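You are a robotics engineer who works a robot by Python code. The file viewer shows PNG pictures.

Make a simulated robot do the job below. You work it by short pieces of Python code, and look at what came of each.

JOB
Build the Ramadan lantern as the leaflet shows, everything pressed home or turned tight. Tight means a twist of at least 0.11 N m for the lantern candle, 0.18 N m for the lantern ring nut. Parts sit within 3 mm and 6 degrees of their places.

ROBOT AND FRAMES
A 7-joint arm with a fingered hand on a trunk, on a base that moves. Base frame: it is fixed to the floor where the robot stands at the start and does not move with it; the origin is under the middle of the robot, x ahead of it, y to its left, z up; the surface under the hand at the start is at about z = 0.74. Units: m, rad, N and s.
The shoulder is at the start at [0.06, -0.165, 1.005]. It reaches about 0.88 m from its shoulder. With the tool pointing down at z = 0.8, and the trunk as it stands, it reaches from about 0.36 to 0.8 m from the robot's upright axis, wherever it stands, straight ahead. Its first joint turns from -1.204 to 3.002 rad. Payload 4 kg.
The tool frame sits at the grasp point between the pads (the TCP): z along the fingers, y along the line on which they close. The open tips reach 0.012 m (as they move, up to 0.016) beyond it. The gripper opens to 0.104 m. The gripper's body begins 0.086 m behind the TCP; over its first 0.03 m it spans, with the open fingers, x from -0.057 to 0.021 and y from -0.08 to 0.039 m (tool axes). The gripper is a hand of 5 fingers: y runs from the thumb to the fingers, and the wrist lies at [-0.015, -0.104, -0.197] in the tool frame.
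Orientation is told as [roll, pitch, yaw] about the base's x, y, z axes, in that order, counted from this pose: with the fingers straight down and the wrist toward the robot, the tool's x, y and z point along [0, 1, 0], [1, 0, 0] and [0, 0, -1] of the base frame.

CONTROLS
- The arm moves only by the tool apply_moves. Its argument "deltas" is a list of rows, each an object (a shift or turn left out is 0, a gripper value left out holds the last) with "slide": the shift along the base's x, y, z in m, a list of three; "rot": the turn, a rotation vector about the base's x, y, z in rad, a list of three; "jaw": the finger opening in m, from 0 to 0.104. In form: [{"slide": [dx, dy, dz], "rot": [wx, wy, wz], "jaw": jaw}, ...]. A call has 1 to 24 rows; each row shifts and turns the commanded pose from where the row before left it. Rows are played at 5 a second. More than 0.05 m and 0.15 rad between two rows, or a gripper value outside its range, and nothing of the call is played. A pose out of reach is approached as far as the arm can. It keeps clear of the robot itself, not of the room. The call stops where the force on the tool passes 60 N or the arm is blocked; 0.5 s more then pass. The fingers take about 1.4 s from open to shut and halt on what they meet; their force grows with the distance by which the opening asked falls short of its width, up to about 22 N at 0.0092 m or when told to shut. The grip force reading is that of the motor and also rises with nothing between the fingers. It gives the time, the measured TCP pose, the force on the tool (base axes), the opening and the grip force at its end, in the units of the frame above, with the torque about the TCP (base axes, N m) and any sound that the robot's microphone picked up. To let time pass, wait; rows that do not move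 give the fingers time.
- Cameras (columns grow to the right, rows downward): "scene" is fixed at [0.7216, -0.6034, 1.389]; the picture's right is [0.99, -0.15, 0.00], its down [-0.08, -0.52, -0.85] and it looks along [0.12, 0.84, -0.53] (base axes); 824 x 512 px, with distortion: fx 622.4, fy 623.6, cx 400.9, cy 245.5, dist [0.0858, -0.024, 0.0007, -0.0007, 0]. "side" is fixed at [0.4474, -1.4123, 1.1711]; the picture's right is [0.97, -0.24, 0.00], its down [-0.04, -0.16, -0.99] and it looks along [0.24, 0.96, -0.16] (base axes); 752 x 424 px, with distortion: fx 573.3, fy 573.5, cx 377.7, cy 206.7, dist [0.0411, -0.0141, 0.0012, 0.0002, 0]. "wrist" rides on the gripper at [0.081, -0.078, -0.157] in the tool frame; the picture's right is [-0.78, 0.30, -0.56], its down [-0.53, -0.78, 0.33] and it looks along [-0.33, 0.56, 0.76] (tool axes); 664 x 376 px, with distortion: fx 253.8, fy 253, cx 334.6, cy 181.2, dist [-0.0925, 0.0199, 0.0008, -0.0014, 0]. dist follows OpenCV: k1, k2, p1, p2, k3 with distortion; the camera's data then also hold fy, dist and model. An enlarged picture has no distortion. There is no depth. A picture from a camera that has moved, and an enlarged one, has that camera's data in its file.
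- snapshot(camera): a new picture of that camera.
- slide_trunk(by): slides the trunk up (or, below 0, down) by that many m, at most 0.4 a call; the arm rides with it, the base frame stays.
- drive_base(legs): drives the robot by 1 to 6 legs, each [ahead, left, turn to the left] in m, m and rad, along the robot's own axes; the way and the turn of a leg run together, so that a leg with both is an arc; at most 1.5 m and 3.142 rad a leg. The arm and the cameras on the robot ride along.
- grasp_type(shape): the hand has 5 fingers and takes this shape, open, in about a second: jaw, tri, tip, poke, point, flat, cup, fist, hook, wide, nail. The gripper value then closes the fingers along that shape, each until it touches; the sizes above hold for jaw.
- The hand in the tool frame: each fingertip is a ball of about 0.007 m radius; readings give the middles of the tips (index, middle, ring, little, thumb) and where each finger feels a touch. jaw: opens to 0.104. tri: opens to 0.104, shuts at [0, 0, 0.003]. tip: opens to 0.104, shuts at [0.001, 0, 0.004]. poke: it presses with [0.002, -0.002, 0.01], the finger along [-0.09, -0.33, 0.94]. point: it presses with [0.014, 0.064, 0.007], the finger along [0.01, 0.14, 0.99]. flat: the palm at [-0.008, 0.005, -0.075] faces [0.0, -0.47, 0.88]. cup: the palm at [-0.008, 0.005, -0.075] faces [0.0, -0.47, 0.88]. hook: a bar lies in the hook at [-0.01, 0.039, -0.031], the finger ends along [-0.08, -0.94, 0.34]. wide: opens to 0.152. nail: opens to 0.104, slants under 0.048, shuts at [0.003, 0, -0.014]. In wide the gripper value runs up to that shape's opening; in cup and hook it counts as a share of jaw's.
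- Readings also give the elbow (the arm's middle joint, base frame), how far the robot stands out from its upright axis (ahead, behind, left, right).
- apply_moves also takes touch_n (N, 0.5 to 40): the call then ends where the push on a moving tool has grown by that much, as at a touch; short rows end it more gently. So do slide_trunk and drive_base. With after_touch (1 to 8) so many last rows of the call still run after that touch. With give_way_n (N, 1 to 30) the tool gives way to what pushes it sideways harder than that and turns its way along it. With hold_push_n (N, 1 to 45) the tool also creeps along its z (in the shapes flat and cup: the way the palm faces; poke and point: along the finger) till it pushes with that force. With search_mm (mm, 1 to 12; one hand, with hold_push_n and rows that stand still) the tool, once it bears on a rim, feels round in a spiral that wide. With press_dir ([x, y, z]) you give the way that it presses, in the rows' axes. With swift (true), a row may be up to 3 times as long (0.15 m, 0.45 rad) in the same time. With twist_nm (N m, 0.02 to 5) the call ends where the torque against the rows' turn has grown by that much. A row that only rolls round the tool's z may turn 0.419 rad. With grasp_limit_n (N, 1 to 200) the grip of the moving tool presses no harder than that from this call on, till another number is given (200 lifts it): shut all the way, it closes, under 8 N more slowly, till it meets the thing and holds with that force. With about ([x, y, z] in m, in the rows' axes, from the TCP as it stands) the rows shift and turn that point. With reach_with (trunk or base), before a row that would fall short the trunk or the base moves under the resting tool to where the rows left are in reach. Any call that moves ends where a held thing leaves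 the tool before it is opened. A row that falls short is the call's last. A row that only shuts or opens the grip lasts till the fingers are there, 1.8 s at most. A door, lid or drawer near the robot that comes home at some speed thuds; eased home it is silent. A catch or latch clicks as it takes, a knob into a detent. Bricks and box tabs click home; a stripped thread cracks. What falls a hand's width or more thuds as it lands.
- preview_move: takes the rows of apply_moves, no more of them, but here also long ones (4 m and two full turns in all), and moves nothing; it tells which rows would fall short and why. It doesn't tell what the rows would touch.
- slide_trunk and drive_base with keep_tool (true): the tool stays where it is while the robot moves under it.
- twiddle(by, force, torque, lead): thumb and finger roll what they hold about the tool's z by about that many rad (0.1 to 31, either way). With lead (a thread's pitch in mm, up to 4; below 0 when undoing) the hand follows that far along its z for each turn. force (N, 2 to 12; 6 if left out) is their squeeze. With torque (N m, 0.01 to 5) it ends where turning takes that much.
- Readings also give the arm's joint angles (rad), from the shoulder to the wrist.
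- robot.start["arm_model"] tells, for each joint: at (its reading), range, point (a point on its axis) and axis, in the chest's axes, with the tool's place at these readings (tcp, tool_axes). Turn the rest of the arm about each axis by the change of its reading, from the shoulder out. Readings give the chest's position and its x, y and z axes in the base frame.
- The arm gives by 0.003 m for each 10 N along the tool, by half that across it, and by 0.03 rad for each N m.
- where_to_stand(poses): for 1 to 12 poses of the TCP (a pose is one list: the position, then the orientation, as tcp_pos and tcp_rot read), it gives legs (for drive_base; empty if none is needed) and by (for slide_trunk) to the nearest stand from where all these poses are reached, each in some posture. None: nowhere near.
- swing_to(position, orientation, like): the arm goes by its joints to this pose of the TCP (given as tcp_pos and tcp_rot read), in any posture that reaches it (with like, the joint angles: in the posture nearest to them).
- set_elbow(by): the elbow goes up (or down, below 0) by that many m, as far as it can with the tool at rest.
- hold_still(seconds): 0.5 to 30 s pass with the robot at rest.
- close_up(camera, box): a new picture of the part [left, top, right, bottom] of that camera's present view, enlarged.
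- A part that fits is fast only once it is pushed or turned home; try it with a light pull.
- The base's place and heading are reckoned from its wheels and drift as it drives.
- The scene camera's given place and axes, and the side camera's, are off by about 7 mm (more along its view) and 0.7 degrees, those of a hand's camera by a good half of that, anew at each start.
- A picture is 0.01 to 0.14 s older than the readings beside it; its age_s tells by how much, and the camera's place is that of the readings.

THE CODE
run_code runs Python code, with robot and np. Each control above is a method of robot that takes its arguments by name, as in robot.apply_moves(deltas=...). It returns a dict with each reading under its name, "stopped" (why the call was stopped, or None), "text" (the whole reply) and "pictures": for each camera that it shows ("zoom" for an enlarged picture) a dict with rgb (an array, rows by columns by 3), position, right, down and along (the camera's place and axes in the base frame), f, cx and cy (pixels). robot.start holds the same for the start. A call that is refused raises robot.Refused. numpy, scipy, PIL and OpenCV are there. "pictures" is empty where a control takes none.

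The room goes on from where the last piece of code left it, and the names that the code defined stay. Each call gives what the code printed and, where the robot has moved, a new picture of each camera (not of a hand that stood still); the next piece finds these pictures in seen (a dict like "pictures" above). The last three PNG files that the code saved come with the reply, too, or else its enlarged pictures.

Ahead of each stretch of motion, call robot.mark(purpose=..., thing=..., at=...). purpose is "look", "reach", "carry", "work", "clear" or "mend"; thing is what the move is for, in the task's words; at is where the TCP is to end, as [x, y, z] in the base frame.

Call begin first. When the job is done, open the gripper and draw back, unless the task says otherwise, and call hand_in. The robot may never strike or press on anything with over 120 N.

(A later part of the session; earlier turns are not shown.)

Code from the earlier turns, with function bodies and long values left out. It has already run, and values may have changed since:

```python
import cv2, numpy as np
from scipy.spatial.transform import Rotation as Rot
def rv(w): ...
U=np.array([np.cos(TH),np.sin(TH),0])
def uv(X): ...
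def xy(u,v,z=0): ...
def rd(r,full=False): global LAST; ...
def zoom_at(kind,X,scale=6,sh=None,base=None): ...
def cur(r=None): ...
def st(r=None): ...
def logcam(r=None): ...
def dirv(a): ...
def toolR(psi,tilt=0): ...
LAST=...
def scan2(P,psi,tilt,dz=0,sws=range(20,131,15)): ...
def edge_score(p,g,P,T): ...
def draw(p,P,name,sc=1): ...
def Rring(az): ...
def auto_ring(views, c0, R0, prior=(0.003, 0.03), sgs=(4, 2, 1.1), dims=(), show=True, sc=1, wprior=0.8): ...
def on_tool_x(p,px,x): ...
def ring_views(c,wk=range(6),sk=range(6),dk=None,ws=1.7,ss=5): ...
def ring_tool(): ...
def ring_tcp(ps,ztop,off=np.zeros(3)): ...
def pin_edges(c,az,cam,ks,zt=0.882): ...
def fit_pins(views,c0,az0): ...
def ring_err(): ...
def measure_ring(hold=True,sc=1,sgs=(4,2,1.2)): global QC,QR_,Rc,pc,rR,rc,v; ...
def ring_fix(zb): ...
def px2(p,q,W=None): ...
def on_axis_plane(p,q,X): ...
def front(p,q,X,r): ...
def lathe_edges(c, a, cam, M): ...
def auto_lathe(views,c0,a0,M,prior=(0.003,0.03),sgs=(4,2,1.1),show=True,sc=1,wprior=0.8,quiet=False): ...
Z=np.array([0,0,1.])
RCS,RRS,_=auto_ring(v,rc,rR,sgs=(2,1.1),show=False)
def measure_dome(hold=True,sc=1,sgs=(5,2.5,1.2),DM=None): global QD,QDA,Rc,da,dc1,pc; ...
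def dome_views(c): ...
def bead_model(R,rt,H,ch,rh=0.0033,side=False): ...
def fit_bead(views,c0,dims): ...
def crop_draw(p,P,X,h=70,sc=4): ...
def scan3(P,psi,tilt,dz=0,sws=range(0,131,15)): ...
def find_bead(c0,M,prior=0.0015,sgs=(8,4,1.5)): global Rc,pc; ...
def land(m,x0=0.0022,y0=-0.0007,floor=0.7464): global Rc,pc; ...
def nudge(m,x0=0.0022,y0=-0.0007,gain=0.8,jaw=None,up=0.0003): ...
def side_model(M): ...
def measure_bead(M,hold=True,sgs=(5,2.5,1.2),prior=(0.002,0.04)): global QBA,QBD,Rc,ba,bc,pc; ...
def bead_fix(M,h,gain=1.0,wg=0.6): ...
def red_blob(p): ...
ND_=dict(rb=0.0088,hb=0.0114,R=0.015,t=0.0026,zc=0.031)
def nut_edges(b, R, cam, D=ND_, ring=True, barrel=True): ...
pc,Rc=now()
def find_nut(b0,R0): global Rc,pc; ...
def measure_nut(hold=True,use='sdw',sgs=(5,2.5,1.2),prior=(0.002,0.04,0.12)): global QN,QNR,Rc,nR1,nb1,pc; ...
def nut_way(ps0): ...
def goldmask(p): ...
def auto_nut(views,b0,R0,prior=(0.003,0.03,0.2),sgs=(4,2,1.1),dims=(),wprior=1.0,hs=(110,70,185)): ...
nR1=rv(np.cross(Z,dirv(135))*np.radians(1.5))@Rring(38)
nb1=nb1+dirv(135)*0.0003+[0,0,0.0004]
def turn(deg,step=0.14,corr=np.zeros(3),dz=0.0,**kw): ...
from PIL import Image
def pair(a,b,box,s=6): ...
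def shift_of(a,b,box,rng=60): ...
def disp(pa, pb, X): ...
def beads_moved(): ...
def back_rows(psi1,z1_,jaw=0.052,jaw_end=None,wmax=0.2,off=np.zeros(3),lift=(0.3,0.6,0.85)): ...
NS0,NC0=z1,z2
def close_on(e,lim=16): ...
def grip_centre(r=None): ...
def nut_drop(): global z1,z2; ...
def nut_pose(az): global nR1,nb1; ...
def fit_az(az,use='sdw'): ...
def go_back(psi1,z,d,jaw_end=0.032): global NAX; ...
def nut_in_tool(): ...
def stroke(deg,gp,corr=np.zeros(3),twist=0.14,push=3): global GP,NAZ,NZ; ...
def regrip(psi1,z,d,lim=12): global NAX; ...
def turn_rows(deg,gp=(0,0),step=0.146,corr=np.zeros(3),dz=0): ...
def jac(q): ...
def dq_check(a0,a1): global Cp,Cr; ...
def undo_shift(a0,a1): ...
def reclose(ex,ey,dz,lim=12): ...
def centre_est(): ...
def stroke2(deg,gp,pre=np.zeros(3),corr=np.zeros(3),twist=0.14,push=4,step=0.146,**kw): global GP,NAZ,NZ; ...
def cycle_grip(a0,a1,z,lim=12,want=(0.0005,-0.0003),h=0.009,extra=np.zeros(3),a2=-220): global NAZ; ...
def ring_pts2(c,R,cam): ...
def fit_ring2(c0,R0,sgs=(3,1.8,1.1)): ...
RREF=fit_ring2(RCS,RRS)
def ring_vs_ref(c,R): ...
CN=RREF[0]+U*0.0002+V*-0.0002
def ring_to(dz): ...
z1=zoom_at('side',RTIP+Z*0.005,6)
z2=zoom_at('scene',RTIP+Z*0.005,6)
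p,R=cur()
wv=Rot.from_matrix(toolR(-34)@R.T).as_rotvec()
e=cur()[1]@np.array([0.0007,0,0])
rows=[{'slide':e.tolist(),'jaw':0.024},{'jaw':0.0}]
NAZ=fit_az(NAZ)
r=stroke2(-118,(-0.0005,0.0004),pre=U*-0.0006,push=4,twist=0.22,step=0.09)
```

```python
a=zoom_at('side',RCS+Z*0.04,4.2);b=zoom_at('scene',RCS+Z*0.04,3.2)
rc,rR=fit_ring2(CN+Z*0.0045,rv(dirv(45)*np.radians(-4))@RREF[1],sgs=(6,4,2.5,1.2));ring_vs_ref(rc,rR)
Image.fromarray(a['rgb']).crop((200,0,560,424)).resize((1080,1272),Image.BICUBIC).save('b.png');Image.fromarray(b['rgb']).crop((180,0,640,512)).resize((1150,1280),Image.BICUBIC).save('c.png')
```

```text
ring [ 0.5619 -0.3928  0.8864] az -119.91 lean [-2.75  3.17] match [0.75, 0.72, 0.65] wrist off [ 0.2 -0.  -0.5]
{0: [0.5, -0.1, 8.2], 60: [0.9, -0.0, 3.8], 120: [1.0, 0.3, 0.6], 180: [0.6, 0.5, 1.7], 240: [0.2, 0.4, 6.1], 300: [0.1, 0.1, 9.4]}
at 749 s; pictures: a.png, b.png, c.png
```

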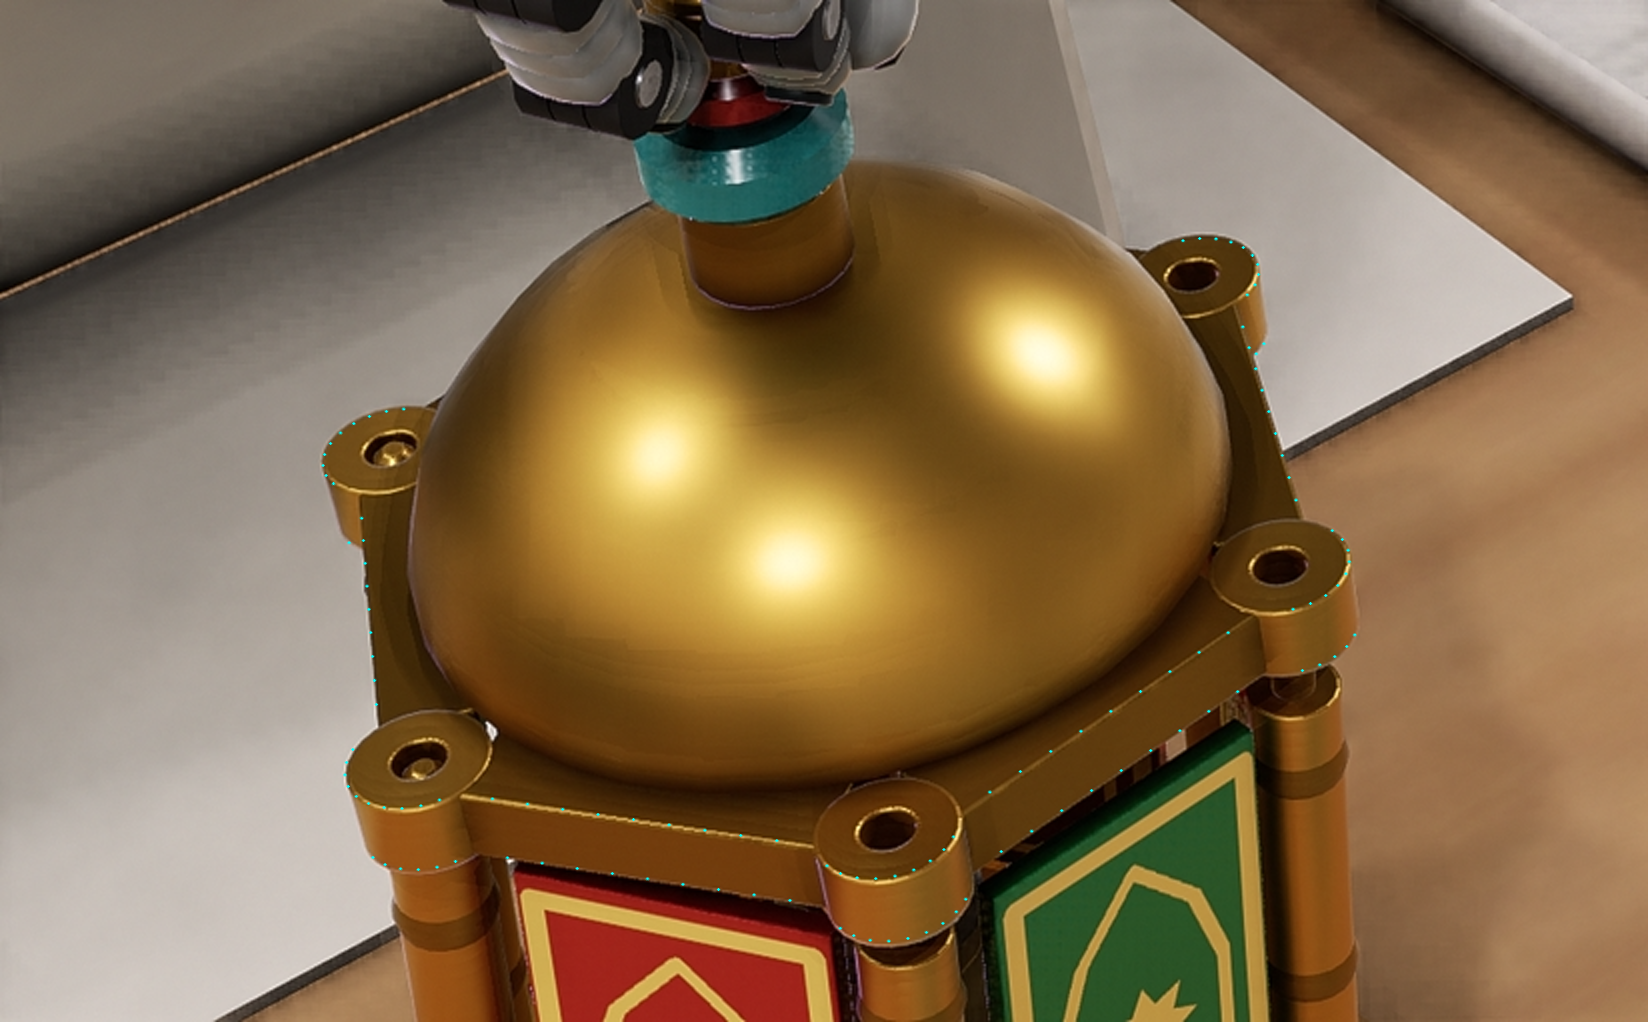

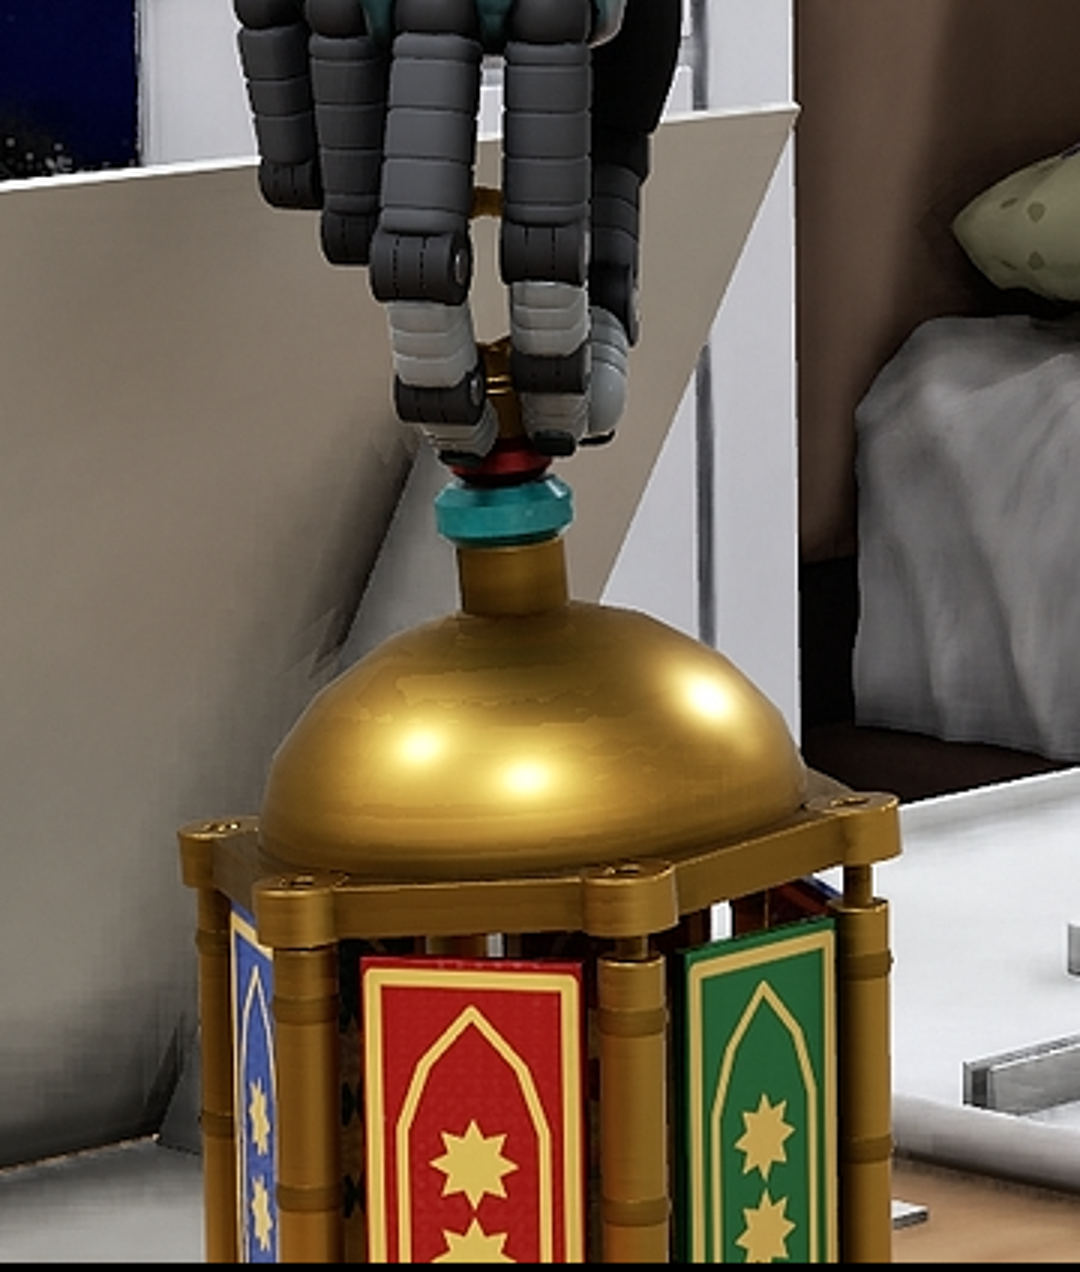

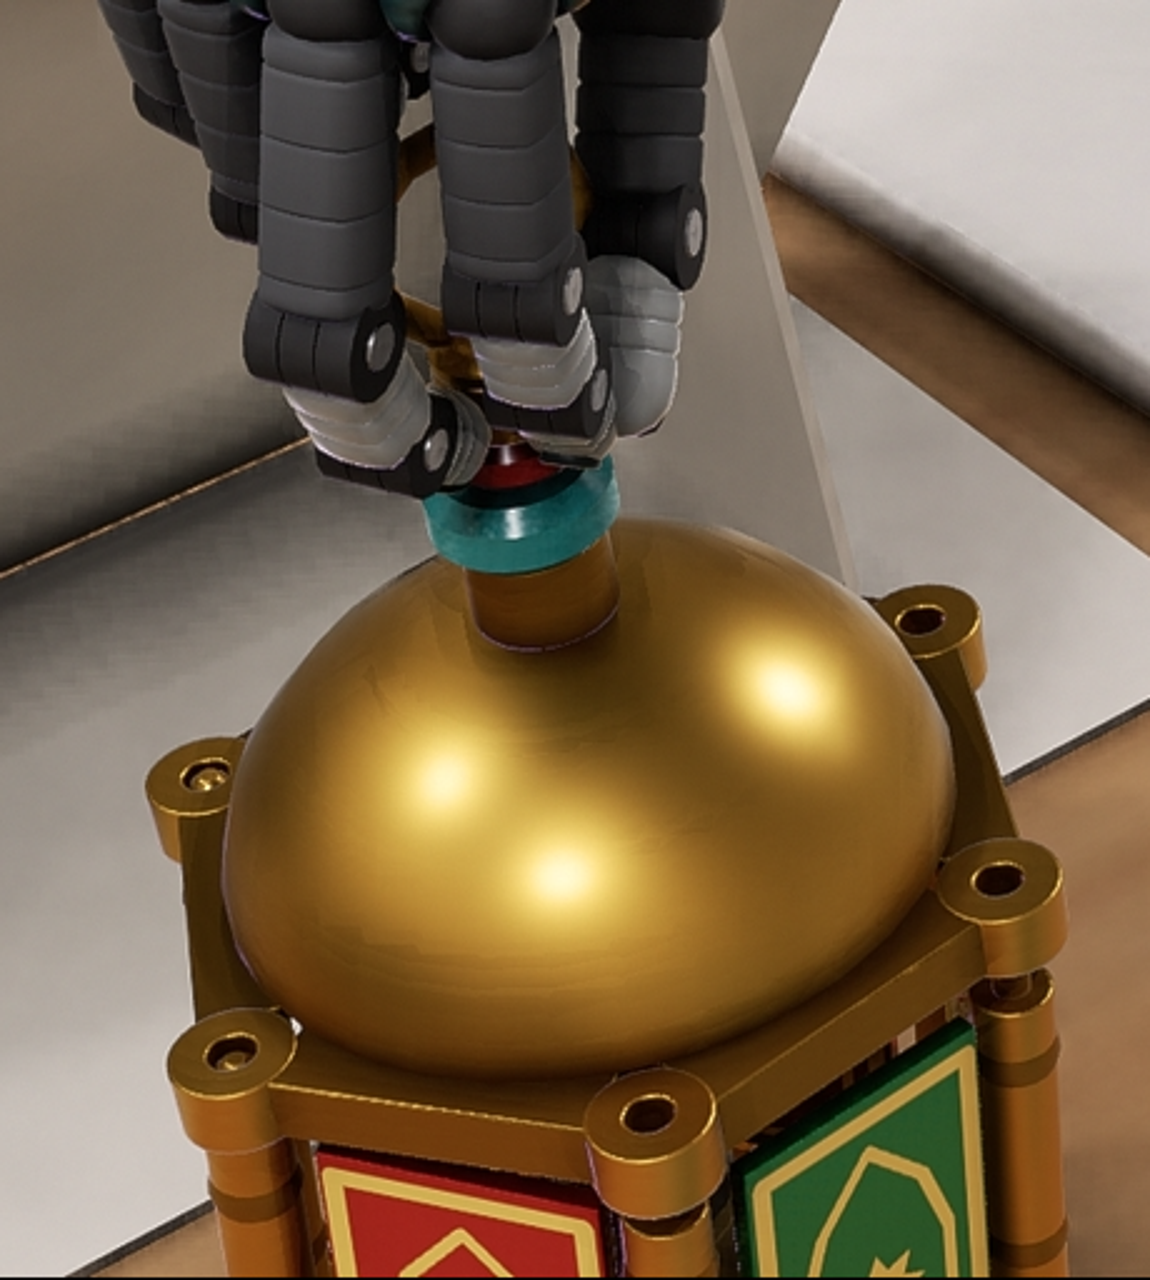

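```python
robot.mark(purpose='mend',thing='lantern ring nut',at=(cur()[0]+Z*0.012).tolist())
rows=[{'jaw':0.012},{'jaw':0.018},{'jaw':0.025},{'jaw':0.033},{'jaw':0.04,'slide':[0,0,0.002]},{'slide':[0,0,0.005]},{'slide':[0,0,0.005]}]
r=rd(robot.apply_moves(deltas=rows));st();print([l for l in r['text'].split('\n') if 'heard' in l],r['fingertips'],r.get('touch'));logcam()
nut_drop()
rc,rR=fit_ring2(CN,RREF[1],sgs=(6,4,2.5,1.2));ring_vs_ref(rc,rR)
NZ=0.9602;NAZ=fit_az(-45);c=centre_est()
Image.fromarray(pair(NS0,z1,(325,185,435,305),7)).save('b.png');Image.fromarray(z2['rgb']).resize((1648,1024),Image.BICUBIC).save('c.png')
```

```text
t 752.5 uvz [ 0.5642 -0.3945  0.9817] rpy [0.001, -0.047, -2.019] F [0.4, 0.0, 0.5] T [-0.01, 0.01, 0.02] gap 0.0404 0.1 stop: None
   psi -149.9 sw 57 q [ 0.88   1.78  -1.51   1.522  0.958 -1.093  1.967] elbow [ 0.5537 -0.0743  1.3569] chest z 1.3225 leaflet hand 0.109
[] [[0.0083, 0.0266, 0.004], [-0.0081, 0.0286, 0.0043], [-0.025, -0.0068, -0.056], [-0.0365, -0.0079, -0.0611], [-0.0005, -0.0275, 0.0026]] None
beads moved [-0.79  0.09  1.05] [-0.17 -0.06  0.08  0.03] 0.95 0.85
Traceback (most recent call last):
  File "code328", line 4, in <module>
    nut_drop()
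    ~~~~~~~~^^
  File "code291", line 11, in nut_drop
    s,m=shift_of(NS0,z1,(376,207,392,226),14);print('nut shoulder down mm %.2f'%(s[1]/2.39/0.989),round(m,2))
        ~~~~~~~~^^^^^^^^^^^^^^^^^^^^^^^^^^^^^
  File "code283", line 7, in shift_of
    return np.array([x0+i+sub(*m[j,i-1:i+2])-box[0],y0+j+sub(*m[j-1:j+2,i])-box[1]]),float(m.max())
                                                         ~~~^^^^^^^^^^^^^^^
TypeError: shift_of.<locals>.sub() missing 3 required positional arguments: 'a', 'b', and 'c'
at 752 s; pictures: scene, wrist, side, 2605_zoom.png, 2607_zoom.png
```

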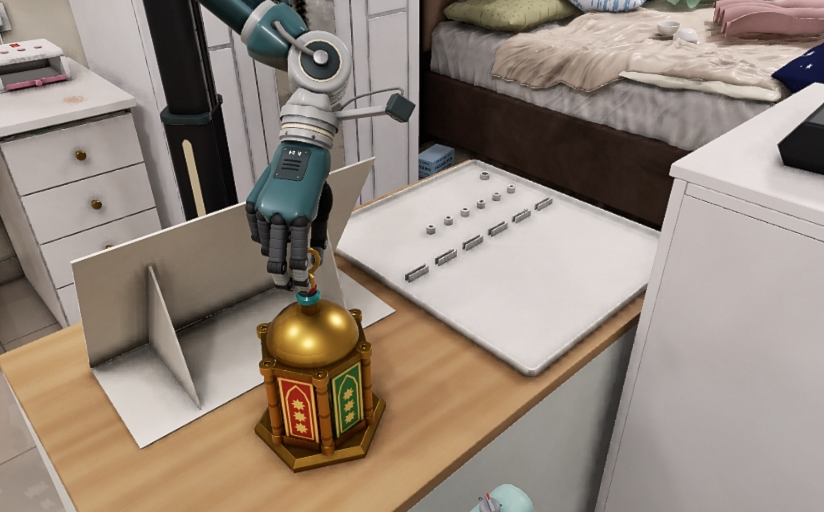

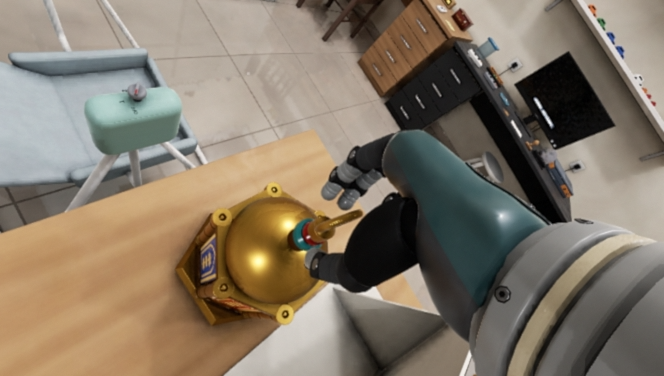

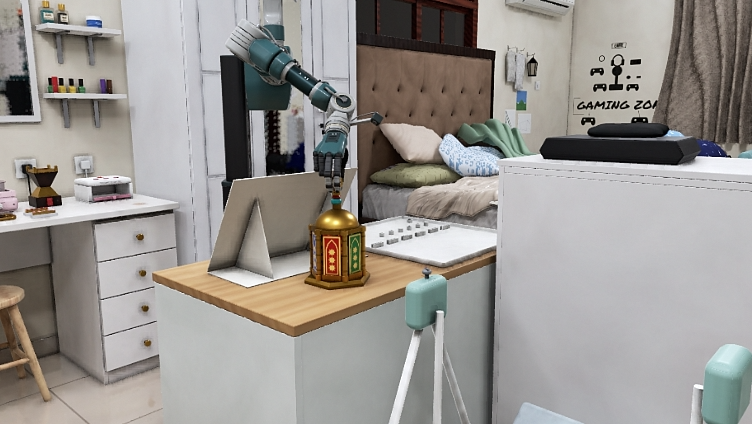

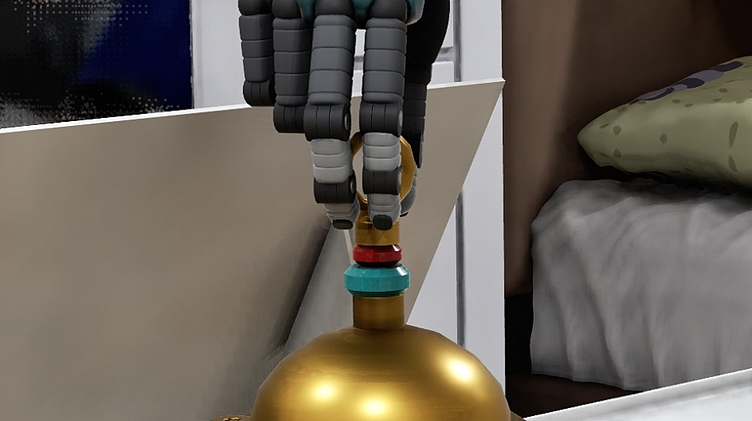

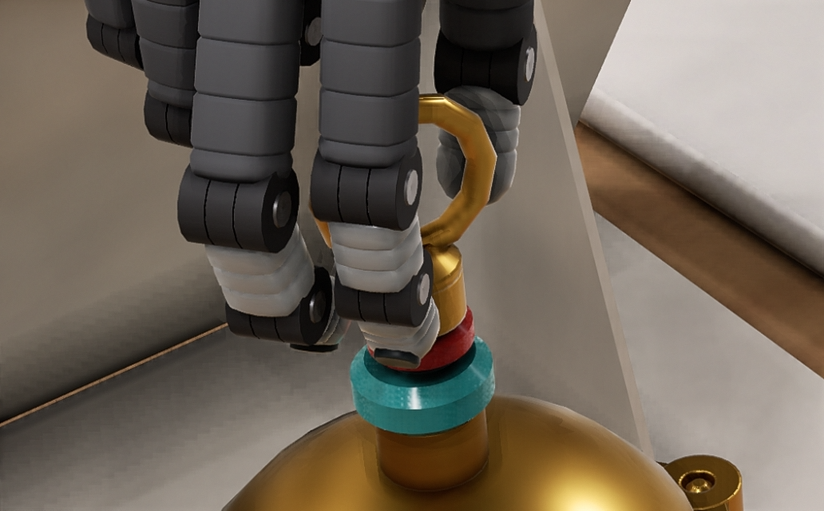

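```python
rc,rR=fit_ring2(CN,RREF[1],sgs=(6,4,2.5,1.2));ring_vs_ref(rc,rR)
import shutil;shutil.copy('a.png','c.png')
NZ=0.9612;NAZ=fit_az(-25);c=centre_est()
a=zoom_at('side',RCS,6);Image.fromarray(a['rgb']).crop((190,60,570,310)).resize((1520,1000),Image.BICUBIC).save('b.png')
```

```text
ring [ 0.5617 -0.3937  0.8829] az -120.05 lean [0.18 0.34] match [0.73, 0.72, 0.59] wrist off [ 0.5 -0.3  0.3]
{0: [-0.2, -0.7, 1.3], 60: [0.3, -0.4, 1.5], 120: [0.3, 0.2, 1.6], 180: [-0.2, 0.5, 1.6], 240: [-0.7, 0.2, 1.4], 300: [-0.7, -0.4, 1.3]}
nut underside [ 0.5616 -0.3936  0.9618] az -20.8 lean uv [0.  0.1] match [0.69, 0.73, 0.58] wrist off [ 0.  -0.4 -0.2]
   in tool [-0.0024 -0.0002  0.0204] axis [ 0.0007  0.0463 -0.9989] yaw -39.2 | underside - rod tip mm [-0.6  0.2 -6.6]
nut axis in tool mm [-1.7  0.4 11.7]
at 752 s; pictures: c.png, a.png, b.png
```

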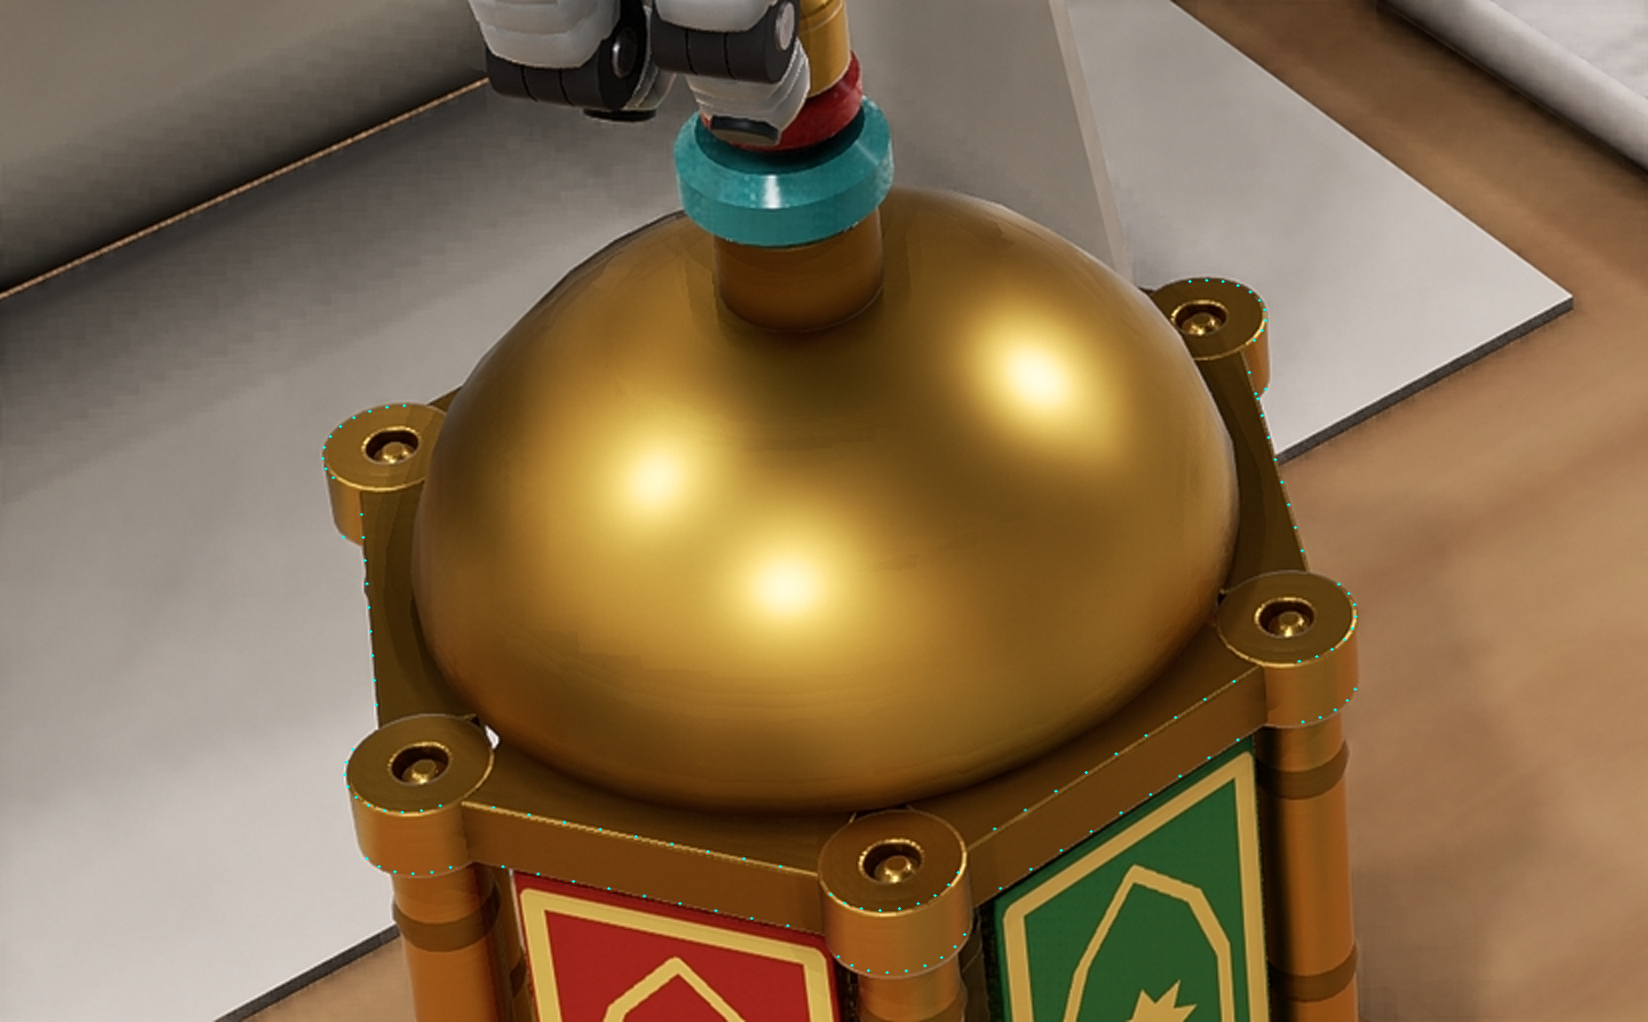

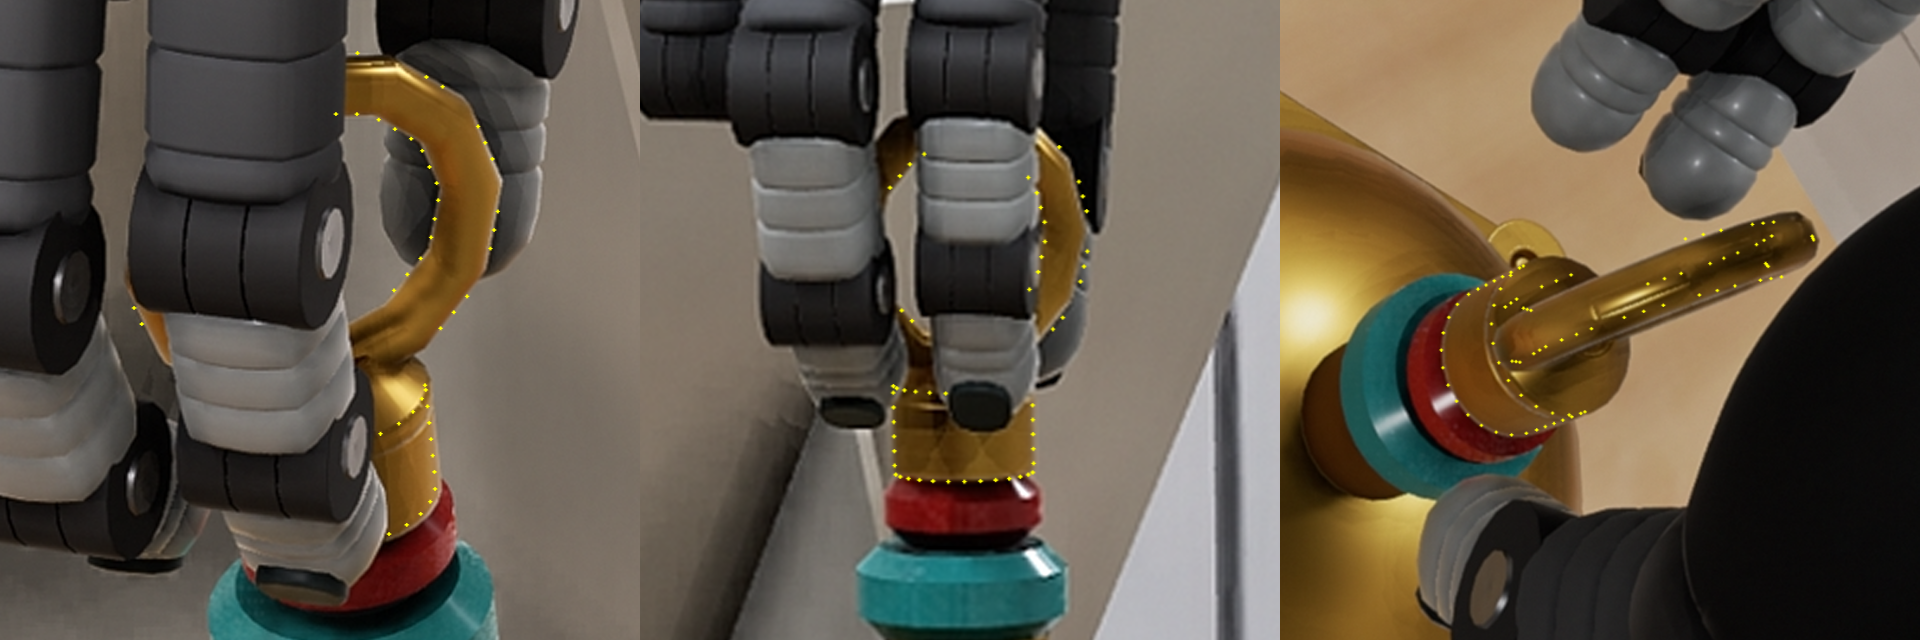

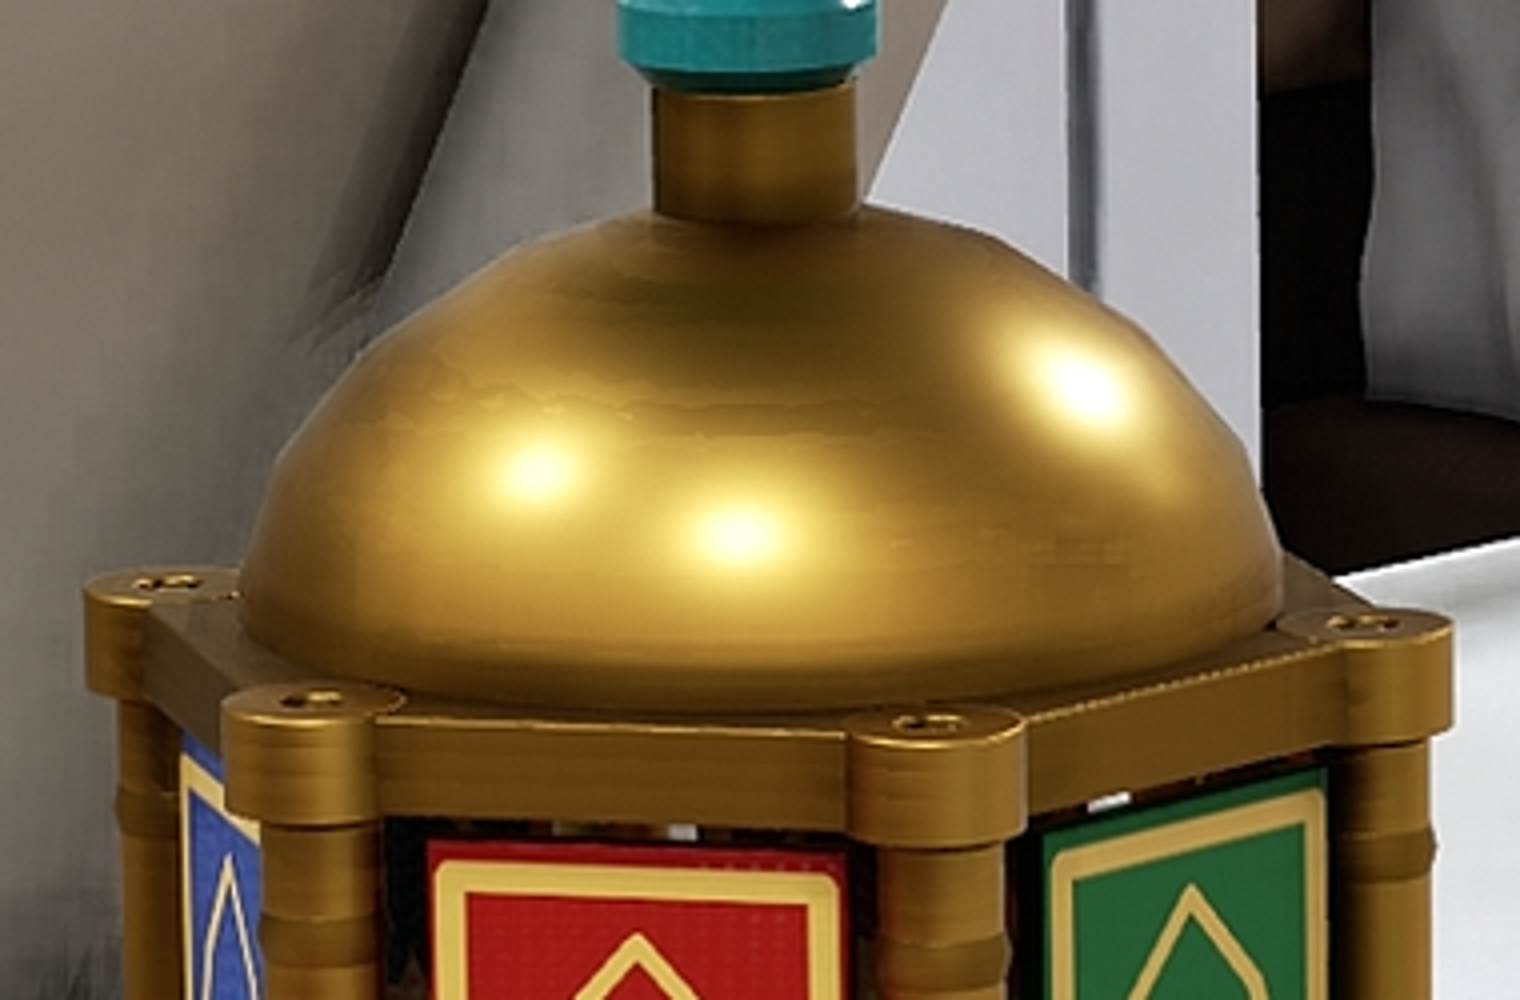

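```python
GK=np.array([-0.00435,0.0,0.0035]);p,R=cur();R1=toolR(-141)
axis_pt=p+R@np.array([-0.0020,0.0004,0.0117]);axis_pt[2]=0.9618+0.0297
p1=axis_pt-R1@GK;d=p1-p;wv=Rot.from_matrix(R1@R.T).as_rotvec();print(uv(d)*1e3,np.degrees(wv))
robot.mark(purpose='reach',thing='lantern ring nut',at=p1.tolist())
rows=[{'slide':(d*a).tolist(),'rot':(wv*a).tolist(),'jaw':j} for a,j in((0.25,0.038),(0.4,0.032),(0.25,0.025),(0.1,0.018))]+[{}]
r=rd(robot.apply_moves(deltas=rows));st();print([l for l in r['text'].split('\n') if 'heard' in l],r['fingertips'],r.get('touch'));logcam()
NZ=0.9618;NAZ=fit_az(NAZ)
def pins_in_nut():
    # fingertip middles in the nut ring's frame: along the ring, across it, above its middle
    f=np.array(LAST['fingertips'])[[0,1,4]];c=nb1+WOFF+nR1[:,2]*ND_['zc']
    q=((pc+f@Rc.T)-c)@nR1*1e3;print('index, middle, thumb in the ring frame',q.round(1).tolist());return q
q=pins_in_nut()
```

```text
[ 1.061  -2.0219 13.2952] [-0.2658  0.1648  8.8773]
t 753.9 uvz [ 0.5656 -0.395   0.9948] rpy [0.0, -0.054, -1.86] F [0.5, 0.0, 0.5] T [-0.03, 0.01, 0.01] gap 0.0203 3.5 stop: None
   psi -140.8 sw 56 q [ 0.871  1.838 -1.504  1.574  0.922 -0.997  1.861] elbow [ 0.5446 -0.0635  1.3662] chest z 1.3225 leaflet hand 0.114
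[] [[0.007, 0.0138, 0.0032], [-0.0087, 0.0158, 0.0031], [-0.0236, -0.007, -0.0553], [-0.0362, -0.0071, -0.0623], [-0.0002, -0.0149, 0.0019]] None
nut underside [ 0.5614 -0.3942  0.9617] az -15.3 lean uv [0.2 0.2] match [0.64, 0.69, 0.64] wrist off [ 0.5  0.3 -0.7]
   in tool [-0.0041 -0.0005  0.033 ] axis [-0.0014  0.0468 -0.9989] yaw -35.4 | underside - rod tip mm [-0.9 -0.5 -6.8]
index, middle, thumb in the ring frame [[1.2, -17.4, -0.1], [-12.7, -9.9, 0.2], [12.0, 10.2, -0.1]]
at 754 s; pictures: scene, wrist, side, a.png
```

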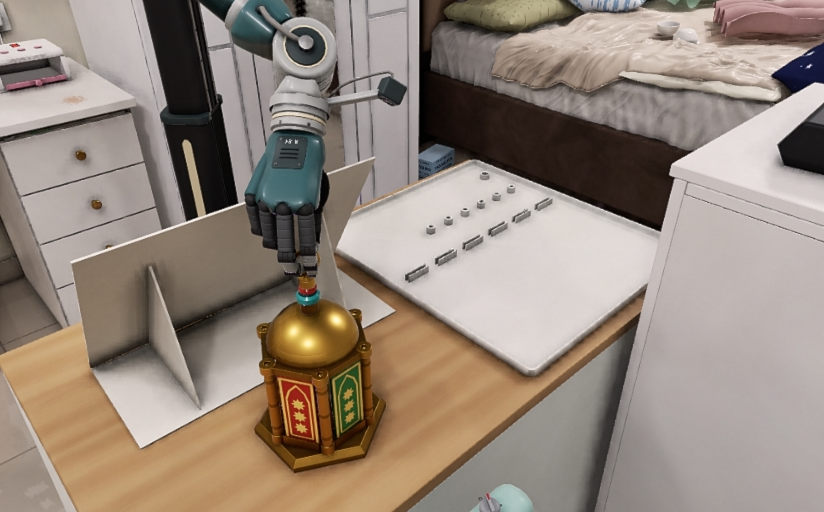

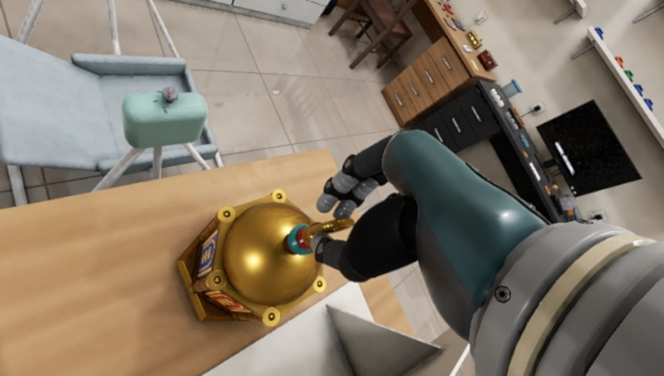

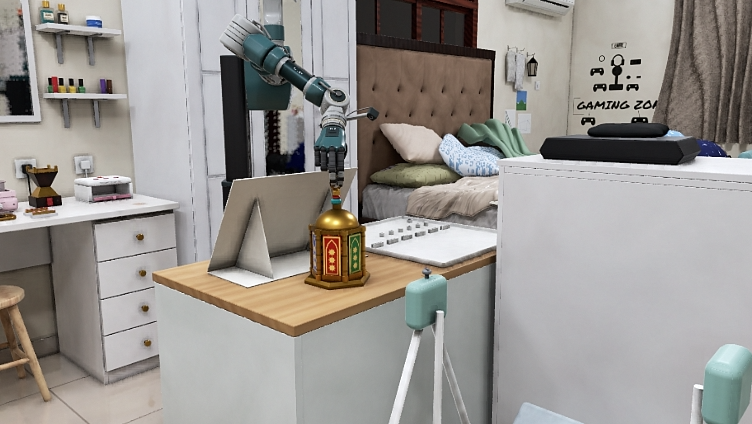

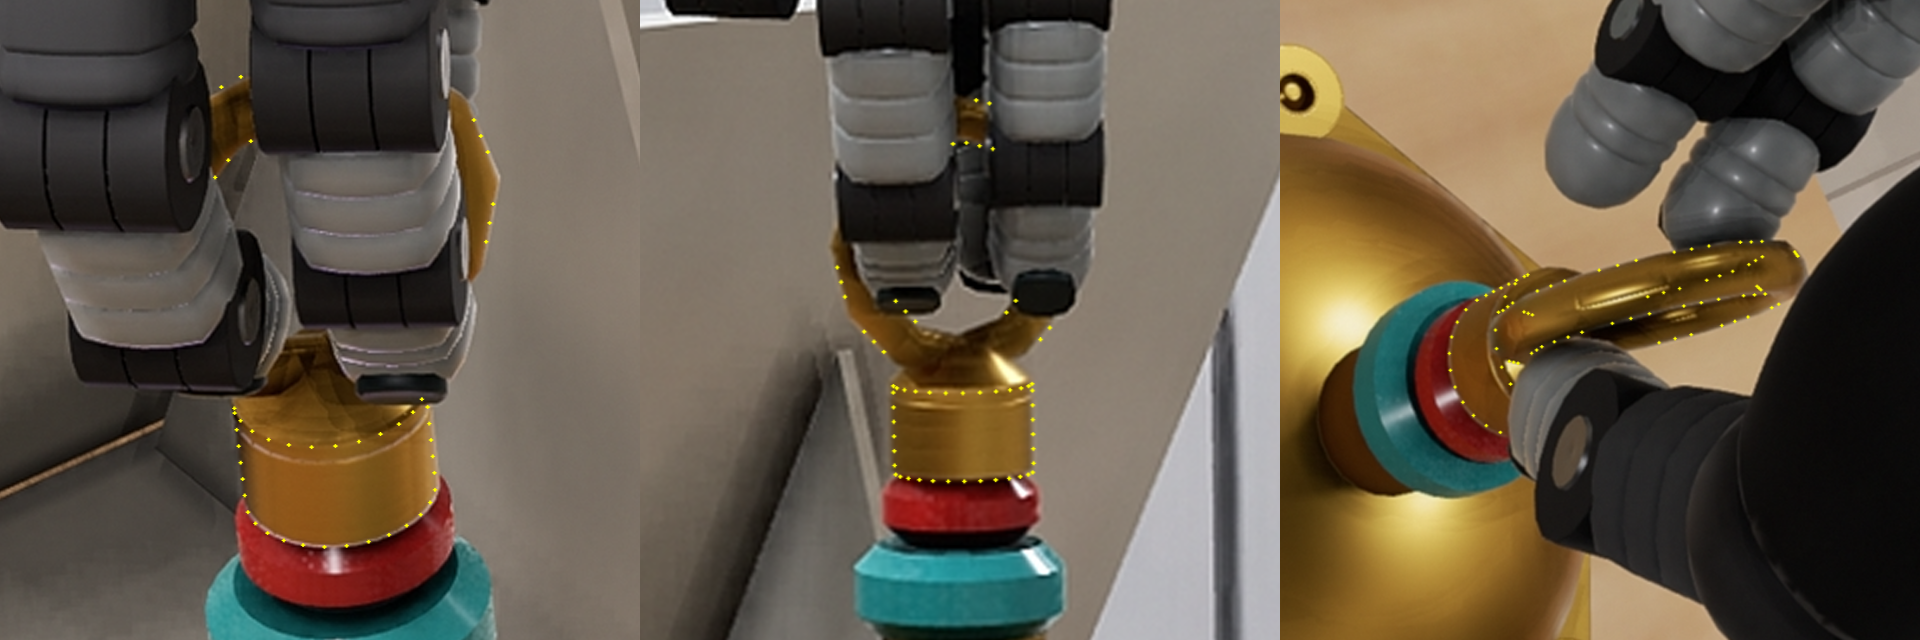

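```python
import inspect
print(LAST['text'])
from PIL import Image
w=robot.snapshot(camera='wrist')['pictures']['wrist']
Image.fromarray(w['rgb']).resize((1328,752),Image.LANCZOS).save('w.png')
za=zoom_at('side',xy(0.562,-0.394,0.96),4);Image.fromarray(za['rgb']).save('s.png')
zb=zoom_at('scene',xy(0.562,-0.394,0.94),2.5);Image.fromarray(zb['rgb']).save('c.png')
```

```text
time: 753.9
tcp_pos: [0.6898, -0.0088, 0.9948]
tcp_rot: [0.0, -0.054, -1.86]
contact_force: [0.5, 0.0, 0.5]
torque: [-0.03, 0.01, 0.01]
finger_gap: 0.0203
finger_force: 3.5
shape: tri
fingertips: [[0.007, 0.0138, 0.0032], [-0.0087, 0.0158, 0.0031], [-0.0236, -0.007, -0.0553], [-0.0362, -0.0071, -0.0623], [-0.0002, -0.0149, 0.0019]]
joint angles: [0.871, 1.838, -1.504, 1.574, 0.922, -0.997, 1.861]
elbow: [0.4861, 0.2536, 1.3662]
joints allow a turn about the tool's z of: [1.92, -0.873]
trunk travel left (down, up): [-0.817, 0.093]
robot x, y, heading: [0.5623, 0.7448, -0.174]
stands out: [0.302, 0.24, 0.24, 0.775]
chest position: [0.5641, 0.7389, 1.3225]
chest axes: [[0.9851, -0.1722, -0.0005], [0.1722, 0.9851, 0.0048], [-0.0004, -0.0048, 1.0]]
at 754 s; pictures: w.png, s.png, c.png
```

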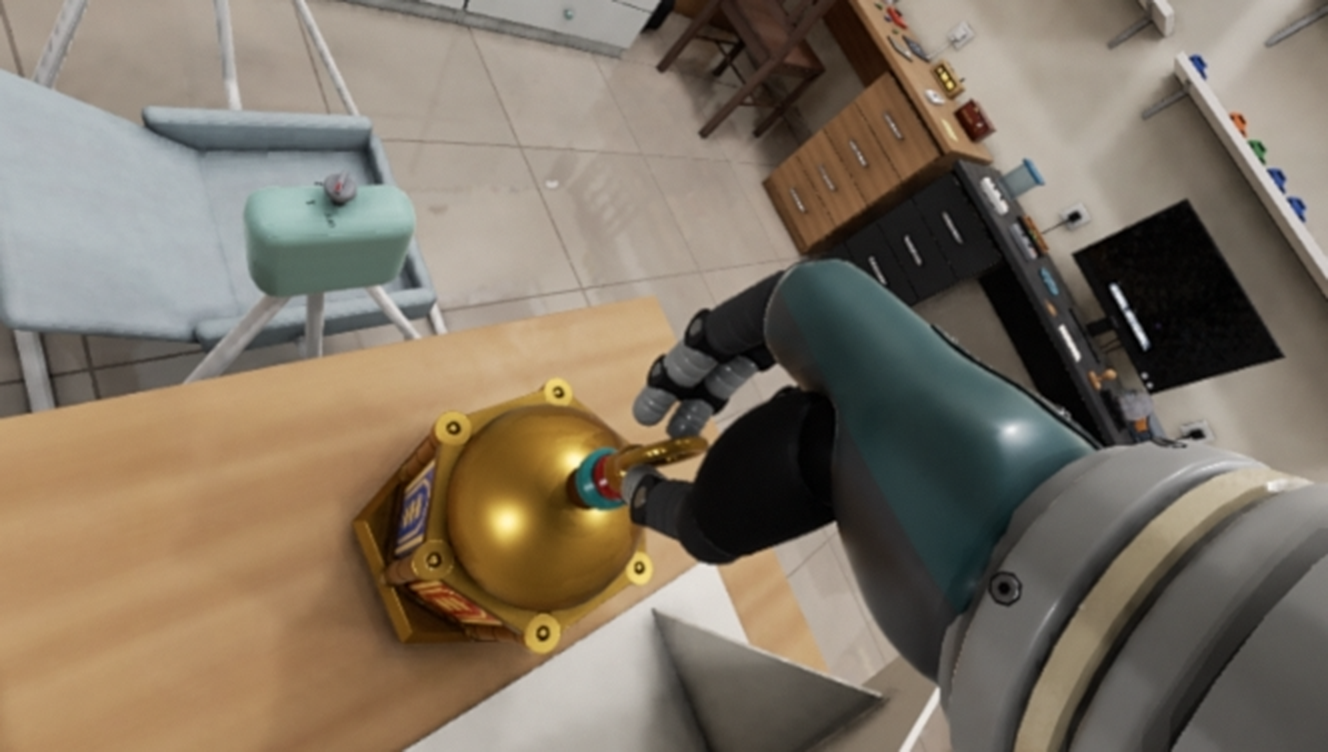

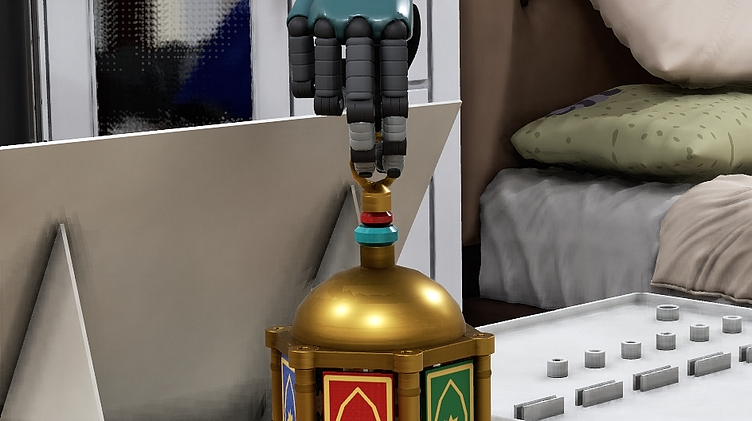

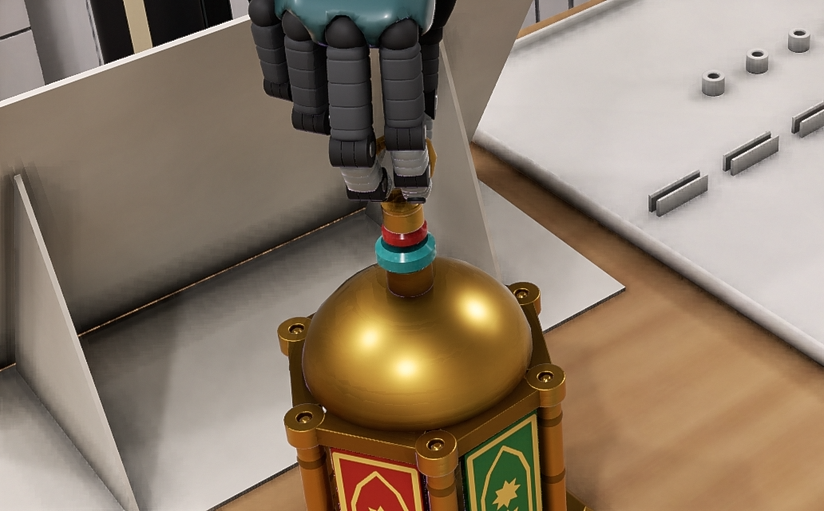

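```python
p,R=cur()
robot.mark(purpose='work',thing='lantern ring nut',at=p.tolist())
rows=turn_rows(-15,(-0.00435,0),step=0.04)+[{},{},{}]
r=rd(robot.apply_moves(deltas=rows,twist_nm=0.22),True);st()
print('F tool',cur()[1].T@np.array(r['contact_force']))
```

```text
time: 756.3
tcp_pos: [0.6907, -0.0113, 0.9962]
tcp_rot: [0.007, -0.052, -2.118]
contact_force: [-0.8, -0.7, 1.8]
mean force: [-0.42, -0.53, 1.3]
torque: [-0.02, 0.0, 0.13]
finger_gap: 0.0143
finger_force: 1.0
shape: tri
fingertips: [[0.0081, 0.0135, 0.0032], [-0.0083, 0.0162, 0.0035], [-0.0244, -0.007, -0.0568], [-0.0365, -0.0081, -0.0631], [-0.0032, -0.0165, 0.0031]]
touch: [-, [-0.0125, 0.0131, 0.0037], -, -, [0.0026, -0.0139, 0.0033]]
joint angles: [0.885, 1.768, -1.459, 1.503, 0.991, -1.194, 1.998]
elbow: [0.5032, 0.2472, 1.3537]
joints allow a turn about the tool's z of: [1.571, -1.047]
trunk travel left (down, up): [-0.817, 0.093]
robot x, y, heading: [0.5623, 0.7448, -0.174]
stands out: [0.331, 0.24, 0.24, 0.772]
chest position: [0.5642, 0.7389, 1.3226]
chest axes: [[0.985, -0.1723, -0.0006], [0.1723, 0.985, 0.0047], [-0.0002, -0.0048, 1.0]]
   psi -155.6 sw 60 q [ 0.885  1.768 -1.459  1.503  0.991 -1.194  1.998] elbow [ 0.5551 -0.0784  1.3537] chest z 1.3226 leaflet hand 0.123
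F tool [-0.3068  1.1062 -1.7471]
at 756 s; pictures: scene, wrist, side
```

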